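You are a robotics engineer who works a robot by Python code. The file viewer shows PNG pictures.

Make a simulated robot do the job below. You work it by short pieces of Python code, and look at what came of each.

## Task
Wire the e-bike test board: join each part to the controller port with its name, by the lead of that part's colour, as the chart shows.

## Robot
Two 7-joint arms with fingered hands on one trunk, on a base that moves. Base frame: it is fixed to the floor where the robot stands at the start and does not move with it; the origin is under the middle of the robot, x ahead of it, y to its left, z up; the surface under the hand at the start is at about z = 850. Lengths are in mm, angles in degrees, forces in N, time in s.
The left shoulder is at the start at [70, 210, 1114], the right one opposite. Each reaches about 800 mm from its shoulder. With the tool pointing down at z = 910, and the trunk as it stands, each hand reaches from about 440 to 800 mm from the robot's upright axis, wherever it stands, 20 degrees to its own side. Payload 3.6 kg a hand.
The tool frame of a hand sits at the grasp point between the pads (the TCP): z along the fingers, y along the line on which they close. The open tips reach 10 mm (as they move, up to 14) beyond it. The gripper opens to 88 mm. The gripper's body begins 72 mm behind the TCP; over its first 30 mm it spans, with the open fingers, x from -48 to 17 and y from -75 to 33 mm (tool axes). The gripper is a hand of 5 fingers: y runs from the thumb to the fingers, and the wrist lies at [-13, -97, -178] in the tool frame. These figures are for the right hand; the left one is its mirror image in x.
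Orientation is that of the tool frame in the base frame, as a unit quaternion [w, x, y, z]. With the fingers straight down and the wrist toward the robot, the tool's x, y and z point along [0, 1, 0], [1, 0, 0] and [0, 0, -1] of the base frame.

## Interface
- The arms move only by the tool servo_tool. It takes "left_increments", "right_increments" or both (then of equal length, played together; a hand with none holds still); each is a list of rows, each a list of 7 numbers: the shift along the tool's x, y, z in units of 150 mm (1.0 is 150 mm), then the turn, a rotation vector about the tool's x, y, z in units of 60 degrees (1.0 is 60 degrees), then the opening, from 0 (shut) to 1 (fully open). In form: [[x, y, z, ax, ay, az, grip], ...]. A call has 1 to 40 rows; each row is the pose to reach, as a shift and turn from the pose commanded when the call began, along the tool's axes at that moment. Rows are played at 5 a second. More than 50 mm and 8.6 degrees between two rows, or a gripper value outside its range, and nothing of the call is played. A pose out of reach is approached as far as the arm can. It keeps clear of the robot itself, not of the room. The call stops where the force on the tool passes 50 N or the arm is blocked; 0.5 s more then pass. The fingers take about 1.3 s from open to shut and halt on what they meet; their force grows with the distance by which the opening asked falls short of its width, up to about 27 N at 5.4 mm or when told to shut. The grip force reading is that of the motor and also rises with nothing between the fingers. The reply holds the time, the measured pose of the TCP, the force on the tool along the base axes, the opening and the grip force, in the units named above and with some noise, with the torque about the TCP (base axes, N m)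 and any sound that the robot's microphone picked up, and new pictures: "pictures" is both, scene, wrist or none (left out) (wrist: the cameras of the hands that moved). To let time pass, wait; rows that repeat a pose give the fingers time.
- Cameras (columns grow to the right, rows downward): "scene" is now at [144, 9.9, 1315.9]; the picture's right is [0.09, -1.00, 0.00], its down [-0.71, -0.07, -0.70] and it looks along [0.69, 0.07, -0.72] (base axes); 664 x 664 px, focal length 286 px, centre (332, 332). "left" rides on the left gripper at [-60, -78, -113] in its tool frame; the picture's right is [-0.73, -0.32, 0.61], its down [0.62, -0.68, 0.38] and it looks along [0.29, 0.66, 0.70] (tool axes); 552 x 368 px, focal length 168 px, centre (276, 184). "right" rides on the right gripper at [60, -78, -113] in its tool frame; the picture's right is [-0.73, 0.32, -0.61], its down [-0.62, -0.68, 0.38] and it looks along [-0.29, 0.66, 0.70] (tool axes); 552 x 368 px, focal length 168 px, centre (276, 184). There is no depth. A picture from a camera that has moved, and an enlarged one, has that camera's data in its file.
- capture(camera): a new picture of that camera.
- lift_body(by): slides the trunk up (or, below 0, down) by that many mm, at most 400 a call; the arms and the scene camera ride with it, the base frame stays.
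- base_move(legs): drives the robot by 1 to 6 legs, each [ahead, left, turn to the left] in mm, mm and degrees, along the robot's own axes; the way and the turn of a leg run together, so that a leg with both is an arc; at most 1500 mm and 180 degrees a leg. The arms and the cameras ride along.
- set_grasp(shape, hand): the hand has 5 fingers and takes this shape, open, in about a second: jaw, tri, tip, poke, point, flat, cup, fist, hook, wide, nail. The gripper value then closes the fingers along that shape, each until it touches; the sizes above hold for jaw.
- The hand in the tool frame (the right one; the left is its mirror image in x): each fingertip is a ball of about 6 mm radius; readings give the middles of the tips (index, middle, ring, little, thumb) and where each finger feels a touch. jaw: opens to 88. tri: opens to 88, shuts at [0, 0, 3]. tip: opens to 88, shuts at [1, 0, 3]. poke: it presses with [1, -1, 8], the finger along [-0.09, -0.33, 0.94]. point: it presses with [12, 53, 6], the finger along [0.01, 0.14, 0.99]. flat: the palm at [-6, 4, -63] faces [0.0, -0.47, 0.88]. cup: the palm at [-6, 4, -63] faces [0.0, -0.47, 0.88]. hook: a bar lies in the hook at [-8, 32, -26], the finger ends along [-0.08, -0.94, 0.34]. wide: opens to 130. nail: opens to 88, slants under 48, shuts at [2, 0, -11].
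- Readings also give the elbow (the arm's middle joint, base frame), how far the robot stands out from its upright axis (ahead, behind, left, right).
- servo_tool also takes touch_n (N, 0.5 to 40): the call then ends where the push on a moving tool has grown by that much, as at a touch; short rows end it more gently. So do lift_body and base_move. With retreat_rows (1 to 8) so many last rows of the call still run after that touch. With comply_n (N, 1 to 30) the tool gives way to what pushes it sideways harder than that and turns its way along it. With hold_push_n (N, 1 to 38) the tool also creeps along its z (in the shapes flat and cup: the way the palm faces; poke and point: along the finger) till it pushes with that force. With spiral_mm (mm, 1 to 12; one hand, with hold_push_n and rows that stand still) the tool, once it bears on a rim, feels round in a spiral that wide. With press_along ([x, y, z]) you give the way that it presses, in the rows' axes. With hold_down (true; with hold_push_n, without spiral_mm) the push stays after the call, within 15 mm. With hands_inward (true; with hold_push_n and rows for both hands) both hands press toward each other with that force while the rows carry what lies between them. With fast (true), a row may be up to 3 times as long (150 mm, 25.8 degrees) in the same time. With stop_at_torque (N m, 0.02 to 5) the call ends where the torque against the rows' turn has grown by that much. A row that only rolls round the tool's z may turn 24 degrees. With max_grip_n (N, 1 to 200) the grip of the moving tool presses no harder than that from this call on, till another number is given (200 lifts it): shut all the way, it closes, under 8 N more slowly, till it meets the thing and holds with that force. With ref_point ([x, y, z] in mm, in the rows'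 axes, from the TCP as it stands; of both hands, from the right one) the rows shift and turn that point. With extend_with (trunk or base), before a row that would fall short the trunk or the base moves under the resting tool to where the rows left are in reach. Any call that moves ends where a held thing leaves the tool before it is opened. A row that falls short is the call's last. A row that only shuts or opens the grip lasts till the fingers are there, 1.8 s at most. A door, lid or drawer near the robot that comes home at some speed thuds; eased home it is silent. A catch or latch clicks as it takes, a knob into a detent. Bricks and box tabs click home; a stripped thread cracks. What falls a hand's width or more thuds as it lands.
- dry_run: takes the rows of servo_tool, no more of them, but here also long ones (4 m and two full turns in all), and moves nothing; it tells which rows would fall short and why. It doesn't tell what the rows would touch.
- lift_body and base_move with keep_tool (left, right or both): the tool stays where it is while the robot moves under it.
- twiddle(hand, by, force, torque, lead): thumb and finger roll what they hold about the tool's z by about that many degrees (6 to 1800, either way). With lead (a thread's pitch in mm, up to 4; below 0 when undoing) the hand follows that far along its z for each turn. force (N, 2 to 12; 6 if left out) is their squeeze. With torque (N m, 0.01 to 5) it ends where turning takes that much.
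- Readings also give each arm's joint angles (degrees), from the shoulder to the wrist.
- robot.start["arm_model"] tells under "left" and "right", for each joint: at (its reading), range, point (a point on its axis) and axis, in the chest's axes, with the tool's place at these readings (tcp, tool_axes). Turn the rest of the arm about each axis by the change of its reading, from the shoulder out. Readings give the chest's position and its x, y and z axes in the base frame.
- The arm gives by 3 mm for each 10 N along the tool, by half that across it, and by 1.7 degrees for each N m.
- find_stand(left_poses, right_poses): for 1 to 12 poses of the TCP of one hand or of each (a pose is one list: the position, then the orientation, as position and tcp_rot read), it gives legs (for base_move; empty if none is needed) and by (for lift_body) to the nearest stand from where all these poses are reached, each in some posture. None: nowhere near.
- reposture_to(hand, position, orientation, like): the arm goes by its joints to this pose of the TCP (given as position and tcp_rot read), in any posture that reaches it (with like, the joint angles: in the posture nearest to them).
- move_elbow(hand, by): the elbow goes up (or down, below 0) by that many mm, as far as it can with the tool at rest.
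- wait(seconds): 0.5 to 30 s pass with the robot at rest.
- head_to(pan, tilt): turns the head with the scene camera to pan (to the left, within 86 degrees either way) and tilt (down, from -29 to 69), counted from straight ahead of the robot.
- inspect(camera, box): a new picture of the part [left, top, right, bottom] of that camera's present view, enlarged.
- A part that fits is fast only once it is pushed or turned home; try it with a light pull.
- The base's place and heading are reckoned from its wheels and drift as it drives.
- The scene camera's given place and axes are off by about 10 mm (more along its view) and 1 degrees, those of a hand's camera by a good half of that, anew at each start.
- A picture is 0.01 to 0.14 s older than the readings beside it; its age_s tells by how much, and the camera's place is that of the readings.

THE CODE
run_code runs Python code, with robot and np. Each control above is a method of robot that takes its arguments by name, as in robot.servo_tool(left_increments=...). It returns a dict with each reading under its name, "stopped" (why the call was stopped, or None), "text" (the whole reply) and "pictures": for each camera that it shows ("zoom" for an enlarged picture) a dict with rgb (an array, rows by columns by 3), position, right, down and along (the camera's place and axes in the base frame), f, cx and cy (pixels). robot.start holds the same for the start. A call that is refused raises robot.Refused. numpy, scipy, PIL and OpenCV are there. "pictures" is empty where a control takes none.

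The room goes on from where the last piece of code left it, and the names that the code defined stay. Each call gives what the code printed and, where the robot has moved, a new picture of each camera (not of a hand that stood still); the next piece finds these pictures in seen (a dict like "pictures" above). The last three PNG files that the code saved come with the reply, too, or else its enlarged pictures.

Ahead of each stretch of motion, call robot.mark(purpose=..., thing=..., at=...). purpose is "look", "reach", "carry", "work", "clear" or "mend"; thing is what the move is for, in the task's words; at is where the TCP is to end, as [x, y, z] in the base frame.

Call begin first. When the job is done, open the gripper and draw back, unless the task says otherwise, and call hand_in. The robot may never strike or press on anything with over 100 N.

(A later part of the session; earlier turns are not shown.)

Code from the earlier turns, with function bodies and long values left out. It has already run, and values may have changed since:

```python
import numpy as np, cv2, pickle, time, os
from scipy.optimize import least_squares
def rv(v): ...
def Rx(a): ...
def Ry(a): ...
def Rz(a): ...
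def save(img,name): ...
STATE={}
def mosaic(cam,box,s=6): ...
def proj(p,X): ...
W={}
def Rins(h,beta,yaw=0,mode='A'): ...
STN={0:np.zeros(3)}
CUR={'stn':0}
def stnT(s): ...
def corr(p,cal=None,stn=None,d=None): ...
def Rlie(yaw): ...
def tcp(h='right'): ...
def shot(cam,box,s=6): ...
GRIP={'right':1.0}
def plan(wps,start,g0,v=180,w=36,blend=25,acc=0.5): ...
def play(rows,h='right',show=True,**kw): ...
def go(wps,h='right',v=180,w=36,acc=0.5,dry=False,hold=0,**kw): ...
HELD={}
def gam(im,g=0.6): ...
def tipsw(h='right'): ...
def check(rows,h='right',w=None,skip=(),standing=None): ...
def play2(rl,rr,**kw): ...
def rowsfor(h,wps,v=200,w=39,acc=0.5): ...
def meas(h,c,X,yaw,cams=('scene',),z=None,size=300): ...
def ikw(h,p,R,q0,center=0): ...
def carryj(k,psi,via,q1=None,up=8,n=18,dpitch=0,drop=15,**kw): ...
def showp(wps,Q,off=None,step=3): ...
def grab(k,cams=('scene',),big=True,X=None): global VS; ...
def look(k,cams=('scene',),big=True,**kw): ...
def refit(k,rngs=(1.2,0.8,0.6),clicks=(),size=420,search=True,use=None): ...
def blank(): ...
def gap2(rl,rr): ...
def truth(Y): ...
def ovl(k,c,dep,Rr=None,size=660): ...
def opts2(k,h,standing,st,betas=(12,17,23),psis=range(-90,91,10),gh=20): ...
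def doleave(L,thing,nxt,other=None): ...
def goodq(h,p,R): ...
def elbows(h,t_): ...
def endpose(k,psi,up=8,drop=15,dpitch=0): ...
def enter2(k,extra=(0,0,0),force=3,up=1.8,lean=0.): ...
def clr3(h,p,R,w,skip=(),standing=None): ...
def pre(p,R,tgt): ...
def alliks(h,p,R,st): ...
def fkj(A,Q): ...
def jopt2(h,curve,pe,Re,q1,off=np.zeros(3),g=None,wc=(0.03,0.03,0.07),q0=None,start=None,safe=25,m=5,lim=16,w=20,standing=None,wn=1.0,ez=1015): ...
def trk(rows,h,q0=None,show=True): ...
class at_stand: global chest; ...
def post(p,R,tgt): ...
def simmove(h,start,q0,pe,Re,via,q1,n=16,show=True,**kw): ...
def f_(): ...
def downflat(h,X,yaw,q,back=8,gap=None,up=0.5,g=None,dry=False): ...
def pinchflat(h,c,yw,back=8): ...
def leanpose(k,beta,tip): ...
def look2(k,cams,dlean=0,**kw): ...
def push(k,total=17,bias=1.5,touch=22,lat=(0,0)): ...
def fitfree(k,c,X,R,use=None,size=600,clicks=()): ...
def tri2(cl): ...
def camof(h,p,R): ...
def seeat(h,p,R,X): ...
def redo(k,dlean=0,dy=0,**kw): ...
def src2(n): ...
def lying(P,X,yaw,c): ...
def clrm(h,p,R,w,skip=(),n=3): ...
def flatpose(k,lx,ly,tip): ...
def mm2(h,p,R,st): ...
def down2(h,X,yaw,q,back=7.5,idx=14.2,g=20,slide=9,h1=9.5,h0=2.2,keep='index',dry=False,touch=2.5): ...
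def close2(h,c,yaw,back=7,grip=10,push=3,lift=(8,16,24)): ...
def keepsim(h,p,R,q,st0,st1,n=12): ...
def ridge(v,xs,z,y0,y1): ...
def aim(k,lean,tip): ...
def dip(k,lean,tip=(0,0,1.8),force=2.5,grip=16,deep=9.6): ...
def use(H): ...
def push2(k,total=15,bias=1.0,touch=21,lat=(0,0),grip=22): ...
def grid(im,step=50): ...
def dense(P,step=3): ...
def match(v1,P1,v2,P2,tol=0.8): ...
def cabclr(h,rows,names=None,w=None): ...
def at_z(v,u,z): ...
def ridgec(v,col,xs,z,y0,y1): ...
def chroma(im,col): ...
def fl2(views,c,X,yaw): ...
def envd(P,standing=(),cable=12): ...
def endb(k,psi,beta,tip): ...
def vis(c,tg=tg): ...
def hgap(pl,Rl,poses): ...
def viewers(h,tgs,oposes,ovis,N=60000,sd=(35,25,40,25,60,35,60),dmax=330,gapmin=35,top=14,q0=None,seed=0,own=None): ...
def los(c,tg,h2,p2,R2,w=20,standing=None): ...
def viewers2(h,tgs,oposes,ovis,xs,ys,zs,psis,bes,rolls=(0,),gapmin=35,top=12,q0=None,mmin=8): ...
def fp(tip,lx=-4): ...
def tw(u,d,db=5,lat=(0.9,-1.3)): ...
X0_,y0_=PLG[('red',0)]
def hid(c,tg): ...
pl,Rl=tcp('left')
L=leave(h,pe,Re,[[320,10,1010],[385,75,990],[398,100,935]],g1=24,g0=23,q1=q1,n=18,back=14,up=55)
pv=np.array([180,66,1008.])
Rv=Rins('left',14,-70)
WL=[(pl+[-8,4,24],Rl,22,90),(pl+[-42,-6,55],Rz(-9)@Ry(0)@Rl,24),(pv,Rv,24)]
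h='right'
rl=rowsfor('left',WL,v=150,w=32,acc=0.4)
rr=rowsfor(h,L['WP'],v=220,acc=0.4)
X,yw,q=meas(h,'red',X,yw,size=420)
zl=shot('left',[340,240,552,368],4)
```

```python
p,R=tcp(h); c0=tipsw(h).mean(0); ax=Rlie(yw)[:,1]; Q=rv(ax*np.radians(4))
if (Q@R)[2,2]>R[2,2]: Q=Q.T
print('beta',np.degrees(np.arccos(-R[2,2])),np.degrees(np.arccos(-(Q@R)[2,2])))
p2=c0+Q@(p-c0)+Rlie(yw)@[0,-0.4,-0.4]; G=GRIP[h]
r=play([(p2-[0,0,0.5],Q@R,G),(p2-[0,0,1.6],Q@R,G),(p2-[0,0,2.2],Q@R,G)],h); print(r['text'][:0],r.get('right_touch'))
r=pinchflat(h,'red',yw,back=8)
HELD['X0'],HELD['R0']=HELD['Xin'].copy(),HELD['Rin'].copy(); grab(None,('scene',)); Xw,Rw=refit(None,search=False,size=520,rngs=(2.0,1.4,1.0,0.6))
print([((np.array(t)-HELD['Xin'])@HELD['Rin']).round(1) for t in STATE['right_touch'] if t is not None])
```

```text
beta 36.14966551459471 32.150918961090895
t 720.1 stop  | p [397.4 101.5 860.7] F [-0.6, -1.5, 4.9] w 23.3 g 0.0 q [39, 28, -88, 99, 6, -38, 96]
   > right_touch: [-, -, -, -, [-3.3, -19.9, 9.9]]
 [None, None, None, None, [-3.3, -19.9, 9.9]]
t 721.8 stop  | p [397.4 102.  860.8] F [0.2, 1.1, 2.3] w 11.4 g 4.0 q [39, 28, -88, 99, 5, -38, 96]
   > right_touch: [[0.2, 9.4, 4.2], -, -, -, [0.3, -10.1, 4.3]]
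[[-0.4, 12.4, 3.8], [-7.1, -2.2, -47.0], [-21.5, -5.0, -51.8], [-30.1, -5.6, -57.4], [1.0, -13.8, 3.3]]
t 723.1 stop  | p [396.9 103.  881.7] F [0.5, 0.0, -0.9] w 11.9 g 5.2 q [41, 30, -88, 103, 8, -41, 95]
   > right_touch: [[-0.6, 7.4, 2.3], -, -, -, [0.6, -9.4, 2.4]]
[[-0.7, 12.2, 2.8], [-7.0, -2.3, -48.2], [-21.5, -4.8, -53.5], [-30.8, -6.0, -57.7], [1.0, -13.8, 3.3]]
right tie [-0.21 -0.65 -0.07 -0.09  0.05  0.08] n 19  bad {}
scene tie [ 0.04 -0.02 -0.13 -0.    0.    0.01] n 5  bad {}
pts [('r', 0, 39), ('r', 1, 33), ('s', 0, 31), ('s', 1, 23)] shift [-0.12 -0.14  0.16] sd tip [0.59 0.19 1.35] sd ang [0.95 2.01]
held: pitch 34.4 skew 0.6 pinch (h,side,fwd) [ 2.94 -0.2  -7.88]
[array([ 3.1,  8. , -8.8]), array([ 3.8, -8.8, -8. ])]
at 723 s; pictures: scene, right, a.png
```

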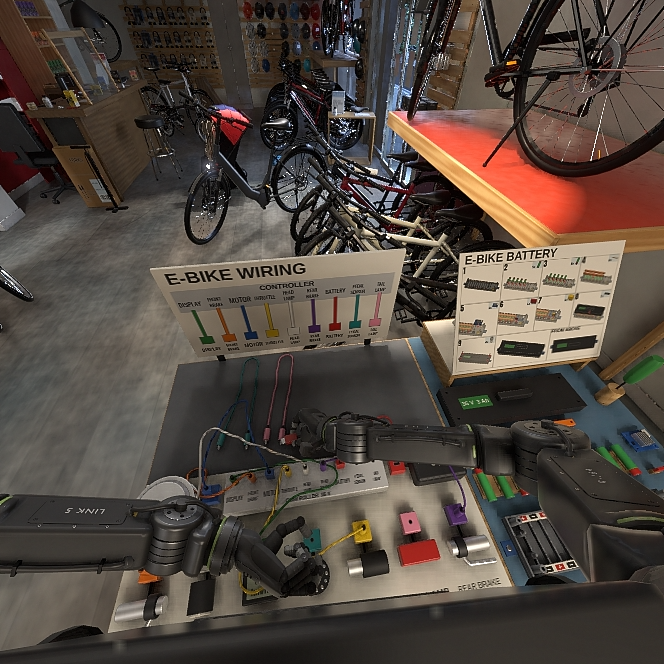

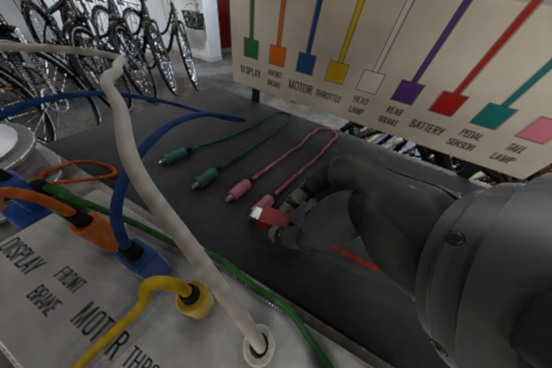

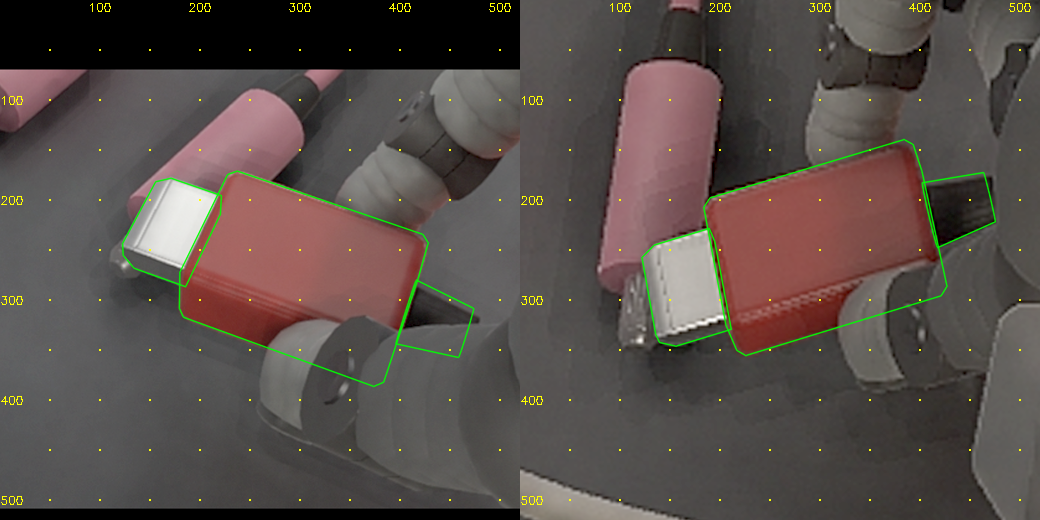

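```python
HR=dict(HELD); k='p_red'; h='right'
pe,Re=endpose(k,0,up=12,drop=35,dpitch=-2); print(np.degrees(np.arcsin(-Re[2,2]))); q1=ikw(h,pe,Re,np.array([40,65,-109,126,-68,-32,47.]),center=8); print(q1[0].round(),q1[1:]); q1=q1[0]
wps,Q=carryj(k,0,[[402,100,940],[385,10,985],[325,-95,985]],q1=q1,up=12,drop=35,dpitch=-2); showp(wps,Q)
rr=rowsfor(h,wps,v=170,w=34); t_=trk(rr,h); check(rr,h); cabclr(h,rr,['purple','white','yellow'],w=16); gap2([(*tcp('left'),0)],rr)
print([camof(h,p,R)[0].round(0).astype(int).tolist() for p,R,g in rr[::2]]); blank()
```

```text
32.48701278280795
[  38.   77. -103.  136.  -60.  -28.   36.] (np.float64(5.876262467536779e-07), 8.444412810406135)
   [399.  92. 923.] z [ 0.1  0.5 -0.9] [45, 36, -90, 112, 0, -38, 87]
   [390.  55. 956.] z [ 0.2  0.4 -0.9] [47, 46, -92, 120, -11, -32, 79]
   [374.   9. 973.] z [ 0.4  0.4 -0.9] [48, 57, -93, 126, -23, -22, 71]
   [364. -36. 980.] z [ 0.5  0.3 -0.8] [48, 66, -93, 128, -34, -12, 63]
   [360. -79. 971.] z [ 0.7  0.2 -0.7] [46, 72, -95, 129, -46, -12, 53]
   [ 305. -115.  955.] z [ 0.8 -0.  -0.5] [38, 77, -102, 136, -60, -28, 36]
rows 23 err 0.0 margins [40, 39, 36, 33, 30, 27, 24, 22, 20, 19, 17, 17, 16, 16, 16, 15, 14, 12, 10, 11, 13, 15, 15] end [34, 73, -102, 129, -68, -29, 42] min elbow z 1103 max step 5
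rows 23 clear [(17.8, 'c_red', 67, 0), (19.4, 'p_purple', 69, 22), (35.0, 'ctrl', 17, 2)] | dry: every row is in reach 
cables [(22.8, 'purple', 'row', 22, 'sph', 69, [200.0, -204.0, 924.0]), (38.1, 'white', 'row', 0, 'sph', 69, [323.0, 104.0, 970.0]), (55.3, 'yellow', 'row', 0, 'sph', 21, [316.0, 117.0, 932.0])]
hands gap 73
[[318, 81, 1010], [304, 68, 1024], [287, 44, 1035], [269, 9, 1038], [252, -31, 1033], [241, -74, 1027], [236, -113, 1019], [234, -147, 1007], [224, -172, 991], [189, -189, 974], [171, -194, 949], [171, -194, 937]]
at 723 s; pictures: scene, a.png
```

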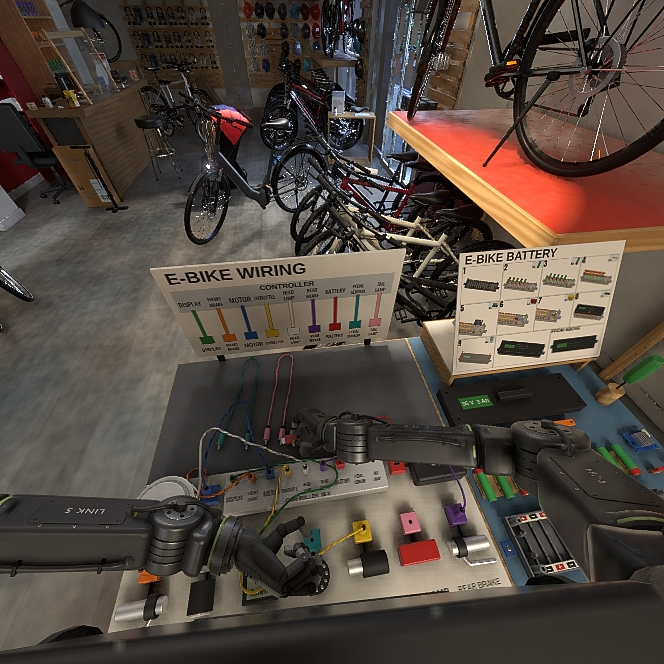

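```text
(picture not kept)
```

```python
robot.mark(purpose='carry',thing='red plug to the BATTERY socket',at=[float(x) for x in rr[-1][0]])
r=play(rr,h,max_grip_n=17); print(r['right_fingertips'])
Xw,Rw=look(k,('scene','left'),size=520,rngs=(2.0,1.4,1.0,0.6))
```

```text
t 728.3 stop  | p [ 300.3 -117.5  928.4] F [-0.3, -0.1, -0.7] w 12.2 g 7.8 q [35, 73, -103, 128, -68, -30, 43]
   > right_touch: [[1.3, 8.3, 2.5], -, -, -, [0.8, -9.7, 2.7]]
[[1.1, 12.4, 3.5], [-6.9, -1.8, -49.1], [-20.5, -3.6, -55.6], [-31.0, -5.0, -60.5], [1.0, -13.8, 3.3]]
right tie [-1.3  -0.13 -0.04 -0.06 -0.01 -0.07] n 6  bad {}
scene tie [ 0.06 -0.   -0.16  0.01  0.01  0.01] n 6  bad {}
left no features
pts [('r', 0, 44), ('r', 1, 33), ('l', 0, 38), ('l', 1, 24)] shift [-1.75 -1.53  0.69] sd tip [0.19 0.39 0.19] sd ang [0.64 0.63]
held: pitch 27.4 skew 1.0 pinch (h,side,fwd) [ 2.13 -0.12 -7.13]
TIP-HOLE [-4.7  -6.06 12.  ] lean xy deg [-5.22  0.46] wide [0.07 1.   0.  ]
at 729 s; pictures: scene, right, a.png
```

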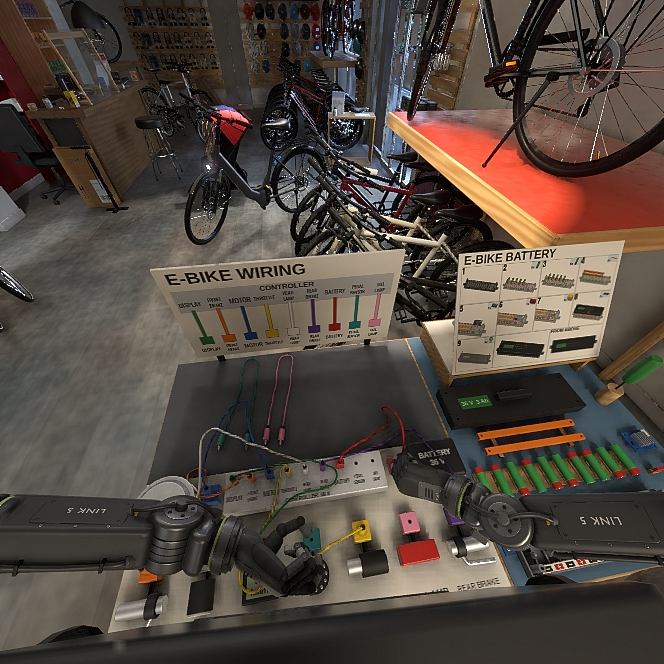

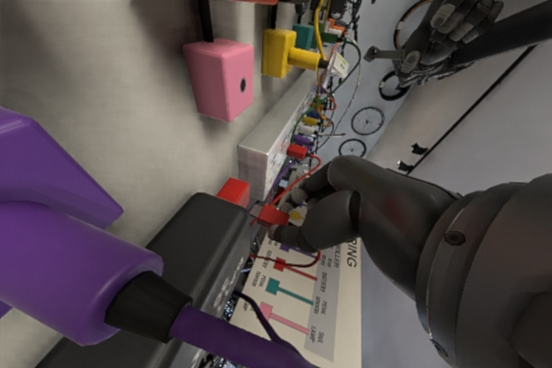

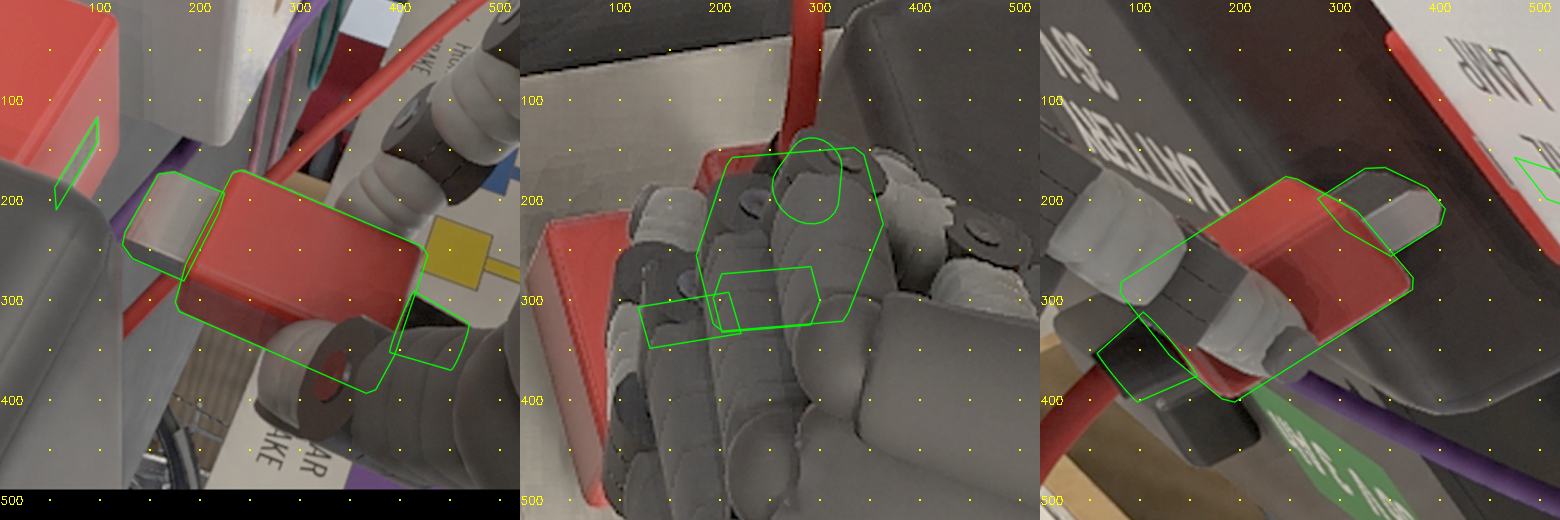

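```python
HR=dict(HELD)
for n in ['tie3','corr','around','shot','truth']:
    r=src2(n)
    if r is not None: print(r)
wd=shot('left',[330,60,552,368],3.4); v=corr(wd); im=grid(v['rgb'])
for kk in ('p_teal','c_teal','c_pink','p_pink','p_red'):
    u=proj(v,W[kk]); cv2.circle(im,tuple(int(a) for a in u),3,(0,255,0),1); print(kk,u)
save(im,'a')
```

```text
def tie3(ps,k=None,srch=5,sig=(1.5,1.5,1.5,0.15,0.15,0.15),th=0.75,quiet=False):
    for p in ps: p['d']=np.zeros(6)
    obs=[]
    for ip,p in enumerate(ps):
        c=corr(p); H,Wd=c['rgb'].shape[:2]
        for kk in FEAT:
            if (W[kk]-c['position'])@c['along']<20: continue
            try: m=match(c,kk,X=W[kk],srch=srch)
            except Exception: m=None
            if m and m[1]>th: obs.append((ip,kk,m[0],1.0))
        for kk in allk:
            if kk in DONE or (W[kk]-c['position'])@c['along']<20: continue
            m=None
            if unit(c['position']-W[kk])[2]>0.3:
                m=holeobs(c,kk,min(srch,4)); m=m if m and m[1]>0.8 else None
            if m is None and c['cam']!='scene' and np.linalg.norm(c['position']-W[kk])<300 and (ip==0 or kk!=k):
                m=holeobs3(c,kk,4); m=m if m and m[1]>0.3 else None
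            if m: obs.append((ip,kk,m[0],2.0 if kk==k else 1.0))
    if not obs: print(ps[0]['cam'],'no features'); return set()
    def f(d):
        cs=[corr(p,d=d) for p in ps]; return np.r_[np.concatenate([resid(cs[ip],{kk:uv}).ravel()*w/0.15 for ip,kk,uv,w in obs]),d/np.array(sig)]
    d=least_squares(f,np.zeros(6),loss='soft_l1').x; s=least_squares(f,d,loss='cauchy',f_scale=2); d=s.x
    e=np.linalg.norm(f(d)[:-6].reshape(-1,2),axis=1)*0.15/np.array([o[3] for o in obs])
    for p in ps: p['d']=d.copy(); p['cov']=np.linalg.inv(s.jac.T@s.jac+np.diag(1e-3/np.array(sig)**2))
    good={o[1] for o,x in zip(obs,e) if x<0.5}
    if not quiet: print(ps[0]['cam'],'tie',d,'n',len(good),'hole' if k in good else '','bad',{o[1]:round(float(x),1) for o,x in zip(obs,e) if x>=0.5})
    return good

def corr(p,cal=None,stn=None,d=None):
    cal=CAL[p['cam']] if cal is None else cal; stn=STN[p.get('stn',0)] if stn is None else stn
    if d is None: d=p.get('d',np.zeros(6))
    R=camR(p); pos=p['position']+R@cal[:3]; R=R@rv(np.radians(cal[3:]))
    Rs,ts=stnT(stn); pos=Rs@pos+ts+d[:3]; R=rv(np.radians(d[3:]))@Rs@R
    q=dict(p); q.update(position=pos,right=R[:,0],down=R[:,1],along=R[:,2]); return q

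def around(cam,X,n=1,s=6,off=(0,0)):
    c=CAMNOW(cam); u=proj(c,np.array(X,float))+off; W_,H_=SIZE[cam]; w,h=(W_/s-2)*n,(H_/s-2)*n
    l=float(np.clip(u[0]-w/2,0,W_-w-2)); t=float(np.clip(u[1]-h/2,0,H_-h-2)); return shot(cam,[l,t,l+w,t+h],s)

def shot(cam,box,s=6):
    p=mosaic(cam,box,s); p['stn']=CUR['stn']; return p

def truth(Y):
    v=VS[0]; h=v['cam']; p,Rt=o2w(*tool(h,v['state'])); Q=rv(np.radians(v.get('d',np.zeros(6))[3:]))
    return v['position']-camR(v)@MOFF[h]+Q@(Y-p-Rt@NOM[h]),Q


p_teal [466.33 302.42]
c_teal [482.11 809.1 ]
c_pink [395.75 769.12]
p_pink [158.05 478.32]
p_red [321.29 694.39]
at 729 s; pictures: a.png
```

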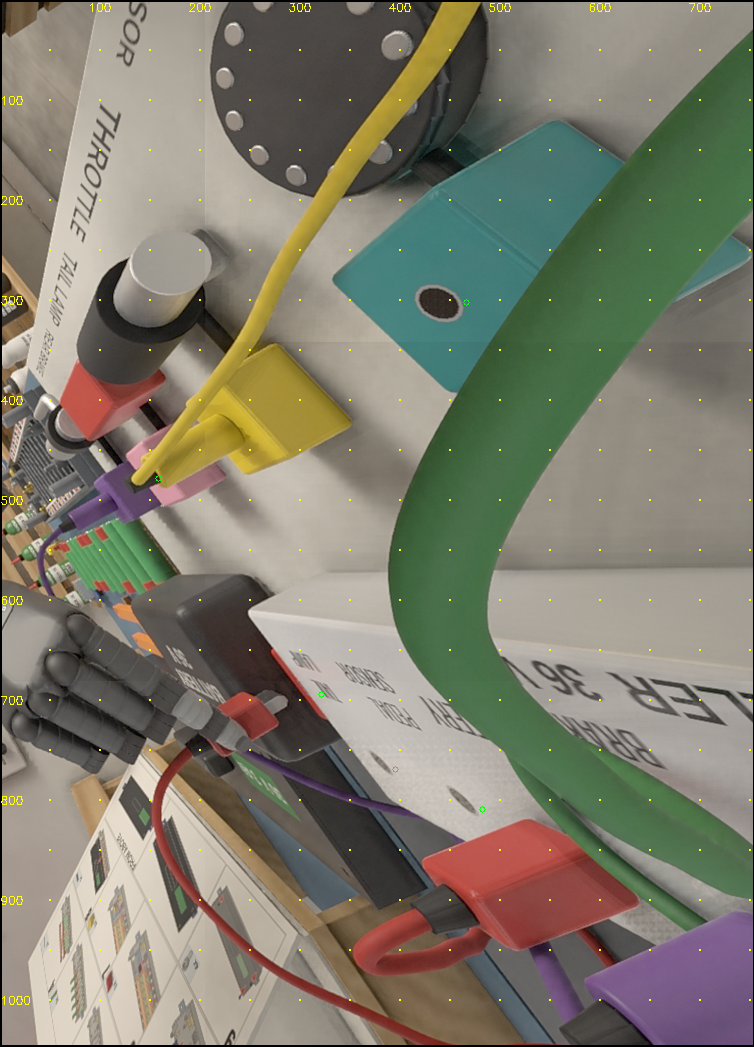

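```python
obs={'p_teal':np.array([438.5,303.]),'c_teal':np.array([463,802.]),'c_pink':np.array([381,763.])}
f_=lambda d:np.r_[np.concatenate([(proj(corr(wd,d=d),W[kk])-u) for kk,u in obs.items()]),d/np.array([4,4,4,.15,.15,.15])]
s_=least_squares(f_,np.zeros(6)); print(s_.x,f_(s_.x)[:6])
OFF={'left':s_.x[:3].copy()}
def shot(cam,box,s=6):
    p=mosaic(cam,box,s); p['stn']=CUR['stn']
    if cam in OFF: p['position']=p['position']+stnT(STN[CUR['stn']])[0].T@OFF[cam]
    return p
Xw,Rw=look2(k,('scene','left'),size=520,rngs=(2.0,1.4,1.0,0.6))
```

```text
[ 2.12  1.38 -2.    0.02  0.02  0.07] [-0.09 -0.    0.17 -0.31  0.01  0.39]
right tie [-1.33 -0.13 -0.05 -0.07 -0.01 -0.07] n 6  bad {}
scene tie [ 0.06 -0.01 -0.17  0.01  0.01  0.01] n 6  bad {}
left tie [ 0.04  0.55  0.23 -0.02  0.05  0.09] n 4  bad {}
pts [('r', 0, 42), ('r', 1, 34), ('l', 0, 35), ('l', 1, 30)] shift [ 0.24  0.26 -0.15] sd tip [0.18 0.4  0.2 ] sd ang [0.65 0.6 ]
held: pitch 27.5 skew 1.1 pinch (h,side,fwd) [ 2.76 -0.46 -7.49]
TIP-HOLE [-2.08 -3.86 10.63] lean xy deg [-5.14  0.58] wide [0.05 1.   0.01]
at 729 s; pictures: a.png
```

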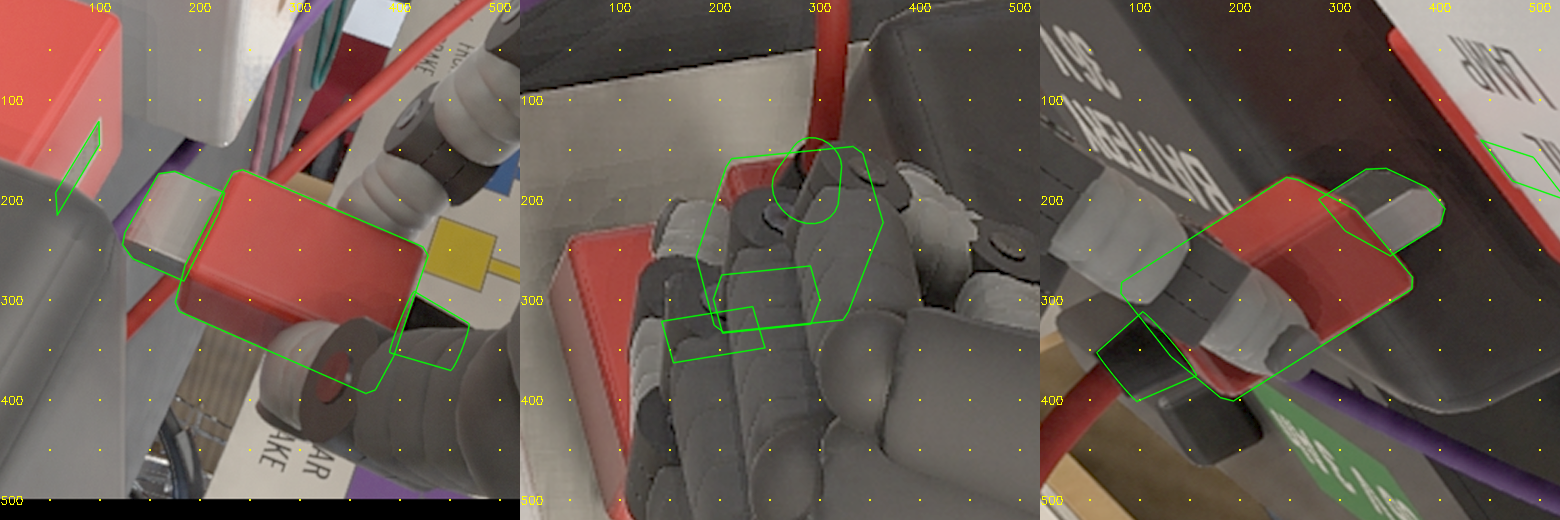

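```python
HR=dict(HELD)
for lx in (0,2,4):
    a,b,_=flatpose(k,lx,0,(0,0,-10.5)); print(lx,np.degrees(np.arcsin(-b[2,2])).round(1),clr3(h,a,b,16,skip=(k,)),camof(h,a,b)[0].round(0))
a,b,_=flatpose(k,2.5,0,(0,0,2.4)); a1,b1,_=flatpose(k,3.5,0,(-0.3,-0.5,7))
r=go([(a1,b1,0),(a,b,0)],h,v=40,w=15,acc=0.2,hold=1,max_grip_n=16)
Xw,Rw=look2(k,('scene','left'),size=520,rngs=(2.0,1.4,1.0,0.6))
```

```text
0 27.5 [(3.2, 'rbrake', 69), (4.1, 'batt', 16), (7.9, 'p_purple', 69)] [ 175. -197.  907.]
2 29.5 [(4.4, 'batt', 16), (6.7, 'p_purple', 69), (8.0, 'rbrake', 69)] [ 176. -197.  911.]
4 31.5 [(4.8, 'batt', 16), (6.4, 'p_purple', 69), (9.2, 'ctrl', 4)] [ 178. -197.  916.]
t 729.7 stop  | p [ 300.1 -115.9  918.7] F [-0.1, 0.7, 0.1] w 13.5 g 7.4 q [33, 71, -102, 125, -77, -29, 48]
   > right_touch: [[1.8, 9.1, 4.2], -, -, -, [0.2, -9.0, 3.1]]
right tie [ 0.72  0.3   1.34 -0.08  0.08  0.02] n 6  bad {}
scene tie [ 0.06 -0.02 -0.17  0.    0.01  0.01] n 6  bad {}
left tie [ 0.09  0.49  0.18 -0.    0.05  0.11] n 4  bad {}
pts [('r', 0, 27), ('r', 1, 19), ('s', 0, 4), ('l', 0, 29), ('l', 1, 22)] shift [-0.04  0.02 -0.12] sd tip [0.15 0.35 0.14] sd ang [0.69 0.41]
held: pitch 28.4 skew 1.2 pinch (h,side,fwd) [ 2.89 -0.29 -6.05]
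TIP-HOLE [-0.74  0.51  2.02] lean xy deg [-1.75  0.29] wide [0.   1.   0.01]
at 730 s; pictures: scene, right, a.png
```

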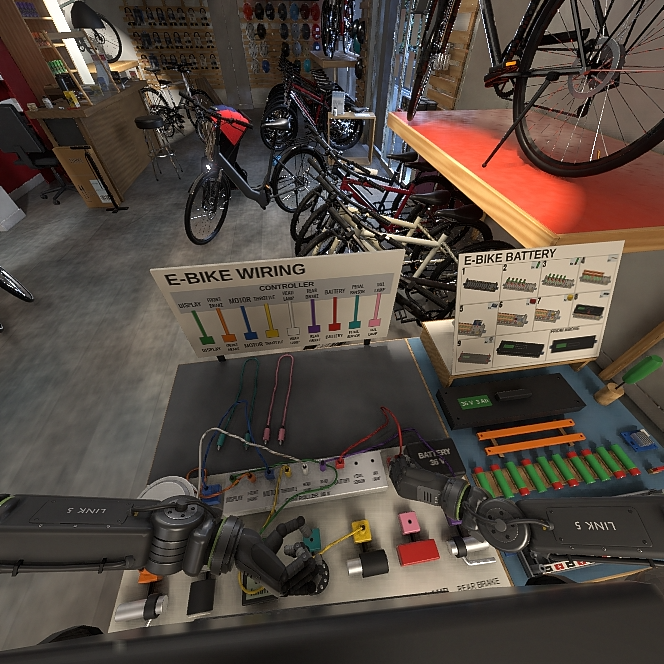

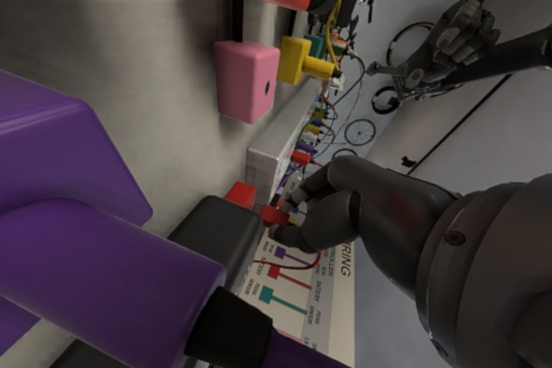

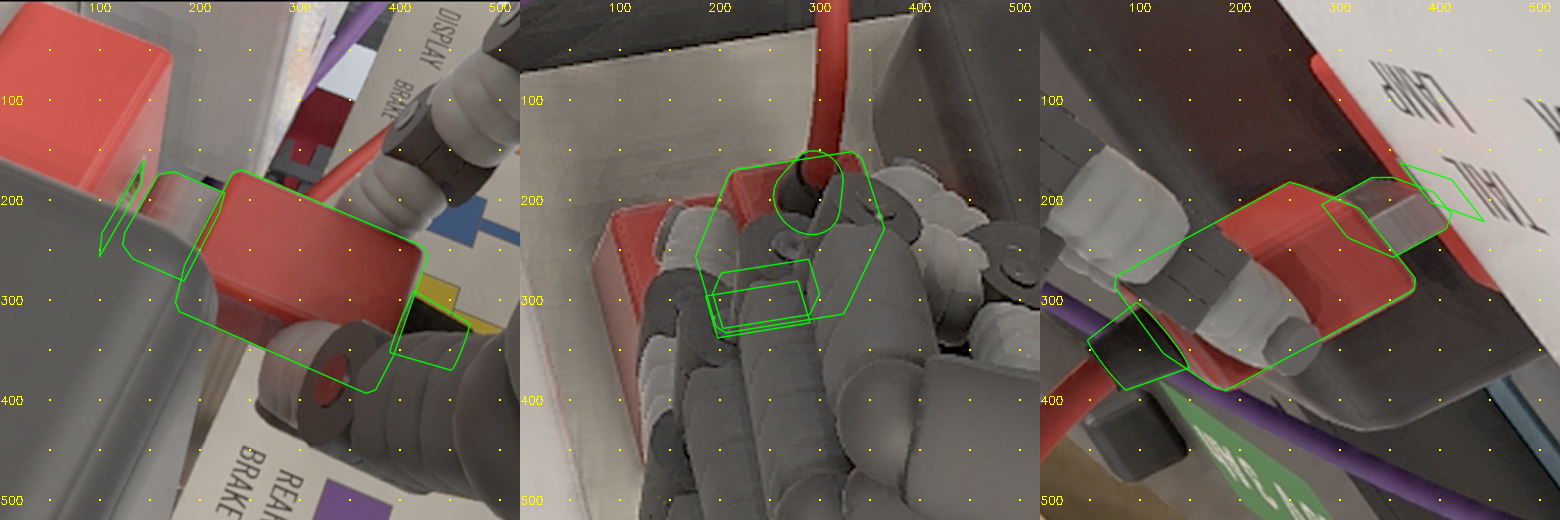

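```python
HR=dict(HELD); p,R=tcp(h); pu=p+[0.7,-0.45,0]
robot.mark(purpose='work',thing='red plug into the BATTERY socket',at=[float(x) for x in pu-[0,0,11]])
rows=[(pu,R,0)]*2+[(pu+[-0.03*d,0,-d],R,0) for d in np.linspace(0,9,6)[1:]]
r=play(rows,h,touch_n=2.5,max_grip_n=16); print('went',p-tcp(h)[0],r[h+'_fingertips'][0],r[h+'_fingertips'][4])
Xw,Rw=look2(k,('scene','left'),size=520,rngs=(2.0,1.4,1.0,0.6))
```

```text
t 731.7 stop stopped in row 7 (right hand): the force on the tool changed by as much as  | p [ 300.5 -116.   914.1] F [-0.1, -1.1, 0.5] w 12.9 g 9.5 q [33, 71, -102, 124, -78, -29, 49]
   > right_touch: [[0.7, 7.4, 2.9], -, -, -, [2.0, -8.2, 3.0]]
went [-0.4  0.1  4.6] [0.5, 11.7, 2.6] [1.7, -12.6, 4.0]
right tie [-0.06  0.56  1.24 -0.07 -0.08 -0.11] n 5  bad {'c_teal': 4.1}
scene tie [ 0.05 -0.01 -0.17  0.    0.01  0.01] n 6  bad {}
left tie [ 0.08  0.62  0.29 -0.    0.06  0.1 ] n 5  bad {}
pts [('r', 0, 22), ('r', 1, 7), ('s', 0, 12), ('l', 0, 41), ('l', 1, 15)] shift [-0.39 -0.26  0.04] sd tip [0.18 0.37 0.17] sd ang [0.62 0.46]
held: pitch 29.4 skew 2.3 pinch (h,side,fwd) [ 2.76 -0.24 -7.49]
TIP-HOLE [ 0.4  -0.01 -3.16] lean xy deg [-0.6   1.31] wide [0.04 1.   0.02]
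at 732 s; pictures: scene, right, a.png
```

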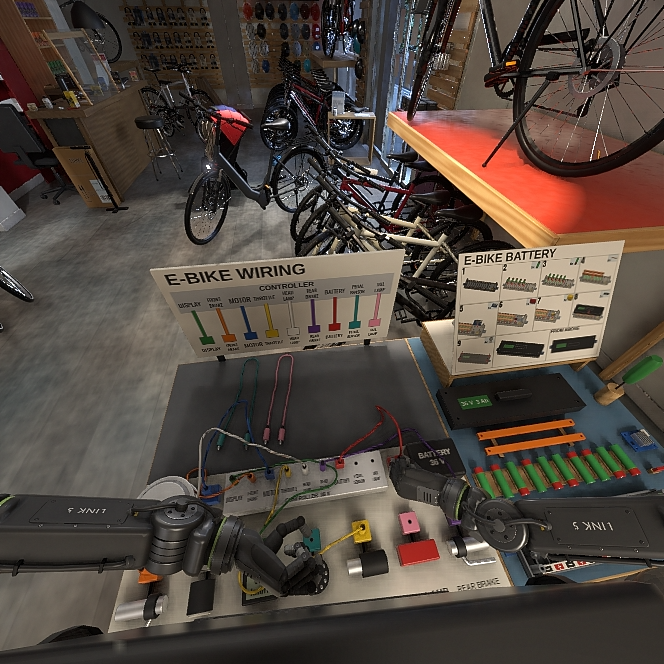

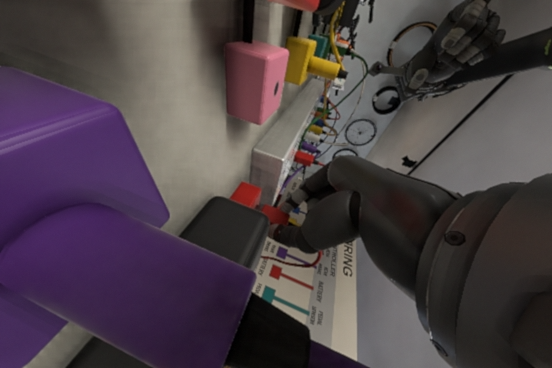

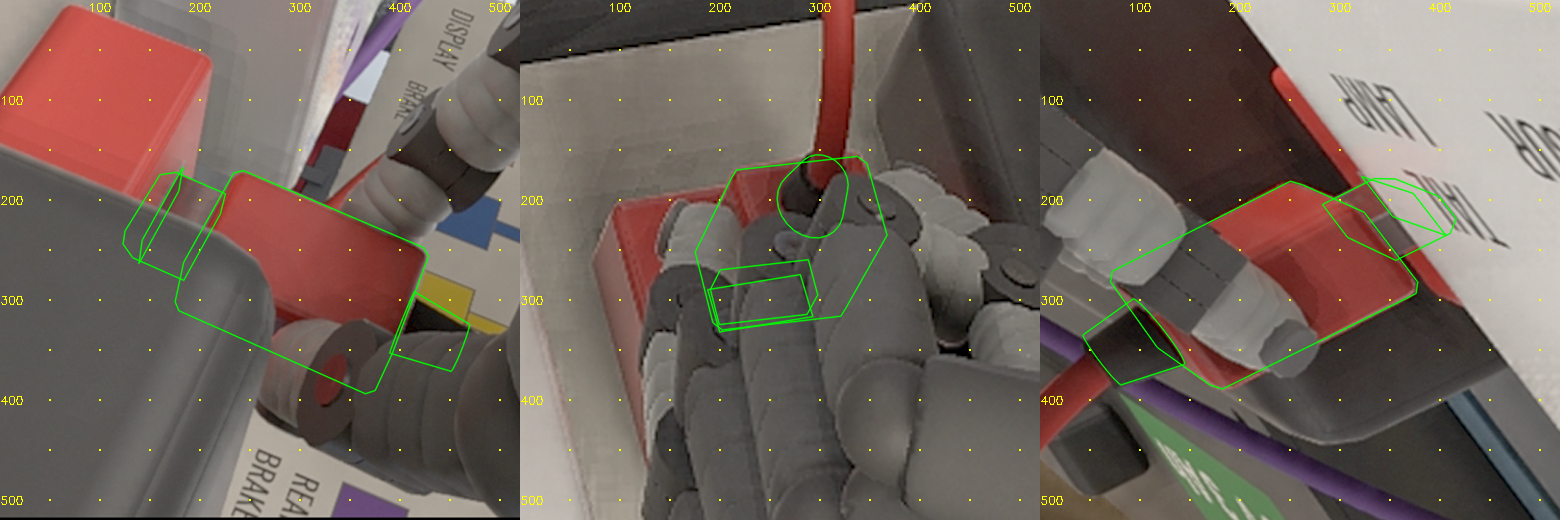

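```python
HR=dict(HELD)
ok=push2(k,total=14.5,bias=0.0,touch=19,lat=(0,0.2),grip=19); print(ok,STATE['right_moment'])
grab(k,('scene','left')); ovl(k,'red',9.2,size=520)
```

```text
t 733.4 stop  | p [ 298.7 -113.2  904. ] F [-1.7, 1.5, 14.5] w 11.2 g 18.7 q [32, 69, -102, 122, -81, -30, 51]
   > right_touch: [[-0.1, 9.8, 2.9], -, -, -, [-3.0, -7.7, 1.8]]
went 10.1 [0.5, 11.7, 2.6] [-2.8, -11.5, 2.2]
False [0.03, -0.05, -0.01]
right tie [ 0.03  0.17 -0.04 -0.07  0.13 -0.05] n 4  bad {}
scene tie [ 0.07 -0.03 -0.2   0.    0.    0.01] n 6  bad {}
left tie [ 0.24  1.63 -0.78  0.07  0.06  0.11] n 3  bad {}
at 733 s; pictures: scene, right, a.png
```

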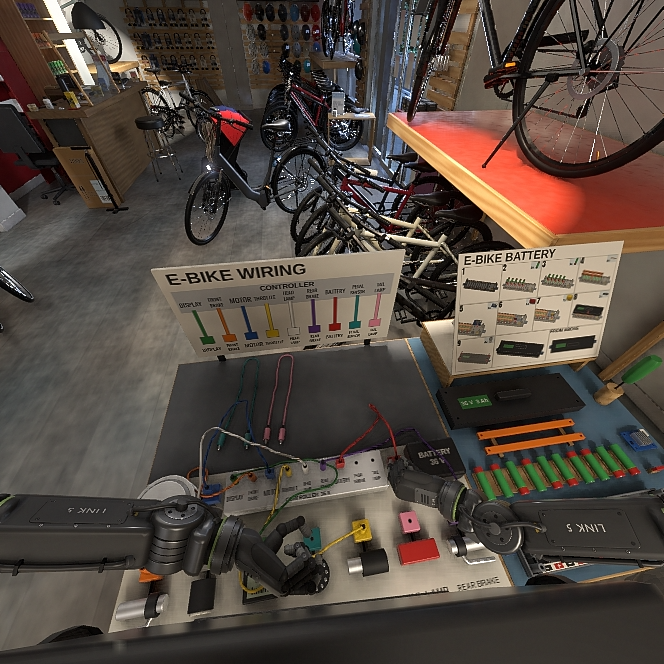

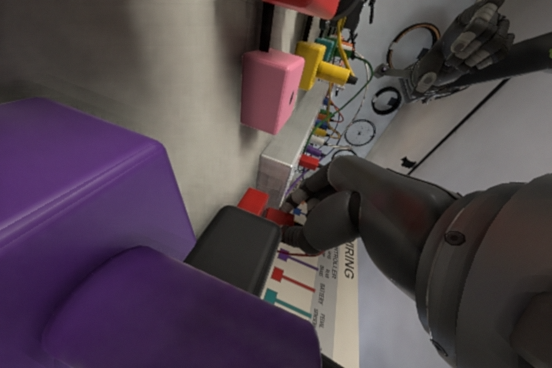

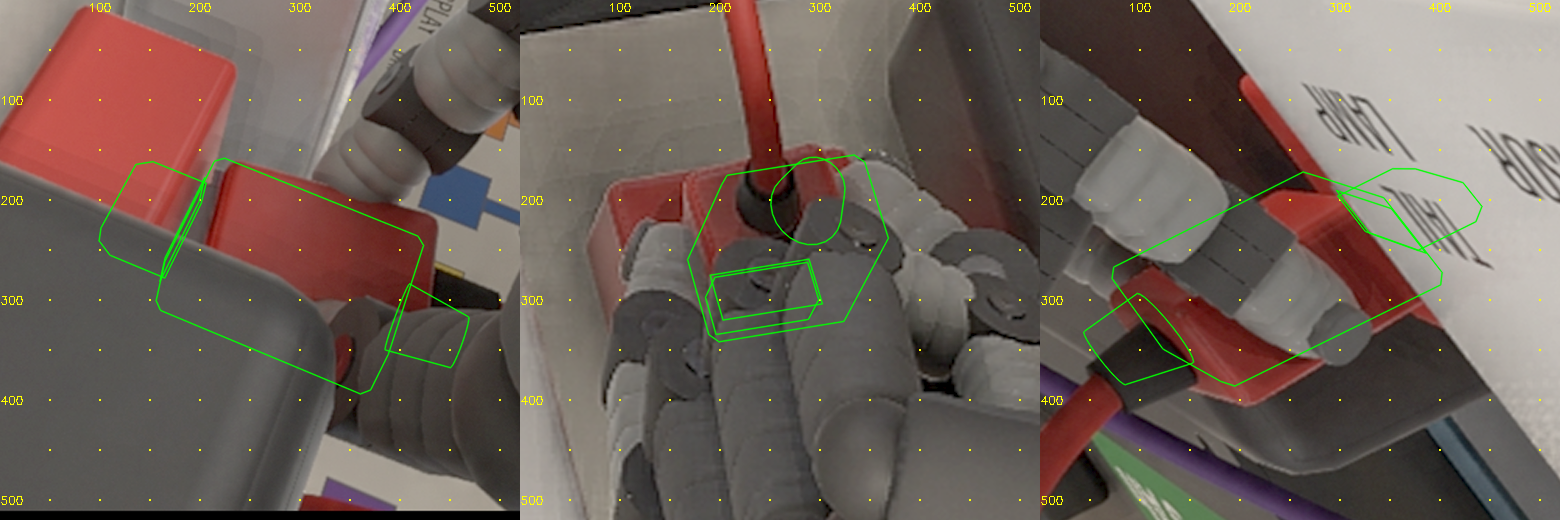

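```python
Rg=Rx(-9)@Ry(-90)@Rlie(0); print(Rg[:,2]); Xg=W[k]+[0,0,-5.5]-Rg[:,2]*23.2
p,Rt=tcp(h); Xt,Q=truth(p); HELD['X0']=(Q@Rt).T@(Xg-Xt); HELD['R0']=(Q@Rt).T@Rg
Xw,Rw=refit(k,search=False,size=520,rngs=(2.0,1.4,1.0,0.6))
print([((np.array(t)-HELD['Xin'])@HELD['Rin']).round(1) for t in STATE['right_touch'] if t is not None])
for d in ((0,0,0),(0,-4.5,0),(0,-4.5,-4),(0,-4.5,-6)): print(d,clr3(h,p+d,Rt,13,skip=(k,)))
```

```text
[-0.   -0.16 -0.99]
pts [('r', 0, 23), ('r', 1, 3), ('l', 0, 31), ('l', 1, 4)] shift [ 0.86  0.69 -0.04] sd tip [0.24 0.53 0.26] sd ang [0.85 0.47]
held: pitch 27.9 skew -6.4 pinch (h,side,fwd) [ 3.16 -0.47 -4.28]
TIP-HOLE [ 0.43 -0.31 -6.74] lean xy deg [-1.39 -7.32] wide [-0.04  0.99 -0.13]
[array([ 3.3,  9.3, -4.2]), array([ 2.7, -8.4, -5.3])]
(0, 0, 0) [(2.6, 'batt', 17), (5.1, 'rbrake', 69), (7.6, 'ctrl', 4)]
(0, -4.5, 0) [(0.8, 'batt', 16), (5.1, 'rbrake', 69), (8.7, 'p_purple', 69)]
(0, -4.5, -4) [(-2.7, 'batt', 16), (1.1, 'rbrake', 69), (6.2, 'p_purple', 71)]
(0, -4.5, -6) [(-4.1, 'batt', 17), (-0.9, 'rbrake', 69), (5.0, 'p_purple', 71)]
at 733 s; pictures: a.png
```

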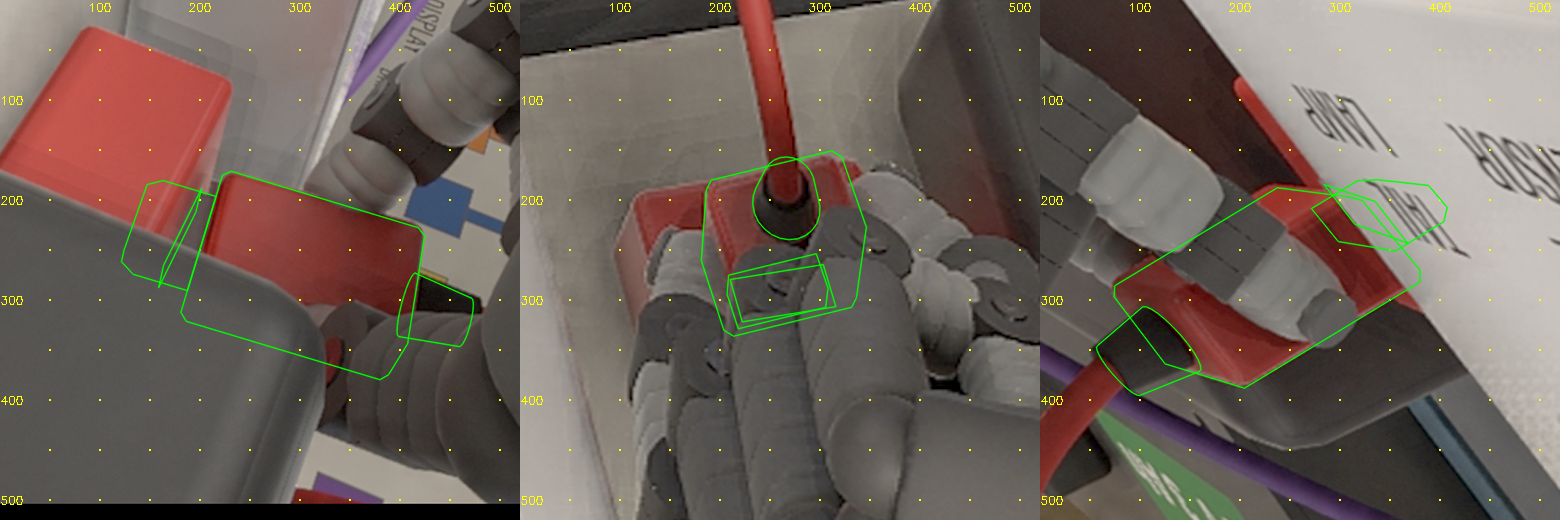

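```python
HR=dict(HELD); p,R=tcp(h); c0=tipsw(h).mean(0); F=STATE['right_force'][2]; pc_=p-[0,0,0.3*F*0.8]
def tw(u,d,db=5,lat=(0.6,-5.0)):
    Q=Ry(db*u); return (c0+Q@(p-c0)+np.r_[np.array(lat)*u,-d],Q@R,0)
rows=[tw(0.35,1.5),tw(0.7,2.0),tw(1,3),tw(1,5),tw(1,7),tw(1,8.5)]; t_=trk(rows,h); print(clr3(h,*tw(1,3.5)[:2],13,skip=(k,)))
r=play(rows,h,touch_n=9,max_grip_n=20); print('went',p-tcp(h)[0],r[h+'_fingertips'][0],r[h+'_fingertips'][4],STATE['right_moment'])
grab(k,('scene','left')); ovl(k,'red',9.2,size=520)
```

```text
rows 6 err 0.0 margins [22, 22, 22, 22, 22, 23] end [33, 70, -101, 121, -75, -25, 51] min elbow z 1199 max step 2
[(-1.8, 'batt', 16), (8.2, 'p_purple', 70), (8.3, 'b_red', 0)]
t 735.3 stop stopped in row 6 (right hand): the force on the tool changed by as much as  | p [ 299.7 -117.2  899.5] F [-2.6, 2.8, 7.4] w 11.1 g 20.1 q [33, 70, -101, 123, -74, -25, 50]
   > right_touch: [[-0.1, 11.0, 3.6], -, -, -, [-2.6, -6.6, 2.7]]
   > heard: snap
went [-0.98  4.01  4.5 ] [0.1, 13.0, 3.8] [-3.5, -11.3, 0.2] [0.07, -0.02, -0.03]
right tie [ 0.37 -0.14  0.53 -0.15 -0.05  0.13] n 3  bad {'c_teal': 4.0}
scene tie [ 0.09 -0.03 -0.24  0.    0.    0.01] n 6  bad {}
left tie [ 0.11  0.77  0.04 -0.01  0.06  0.06] n 4  bad {}
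at 735 s; pictures: scene, right, a.png
```

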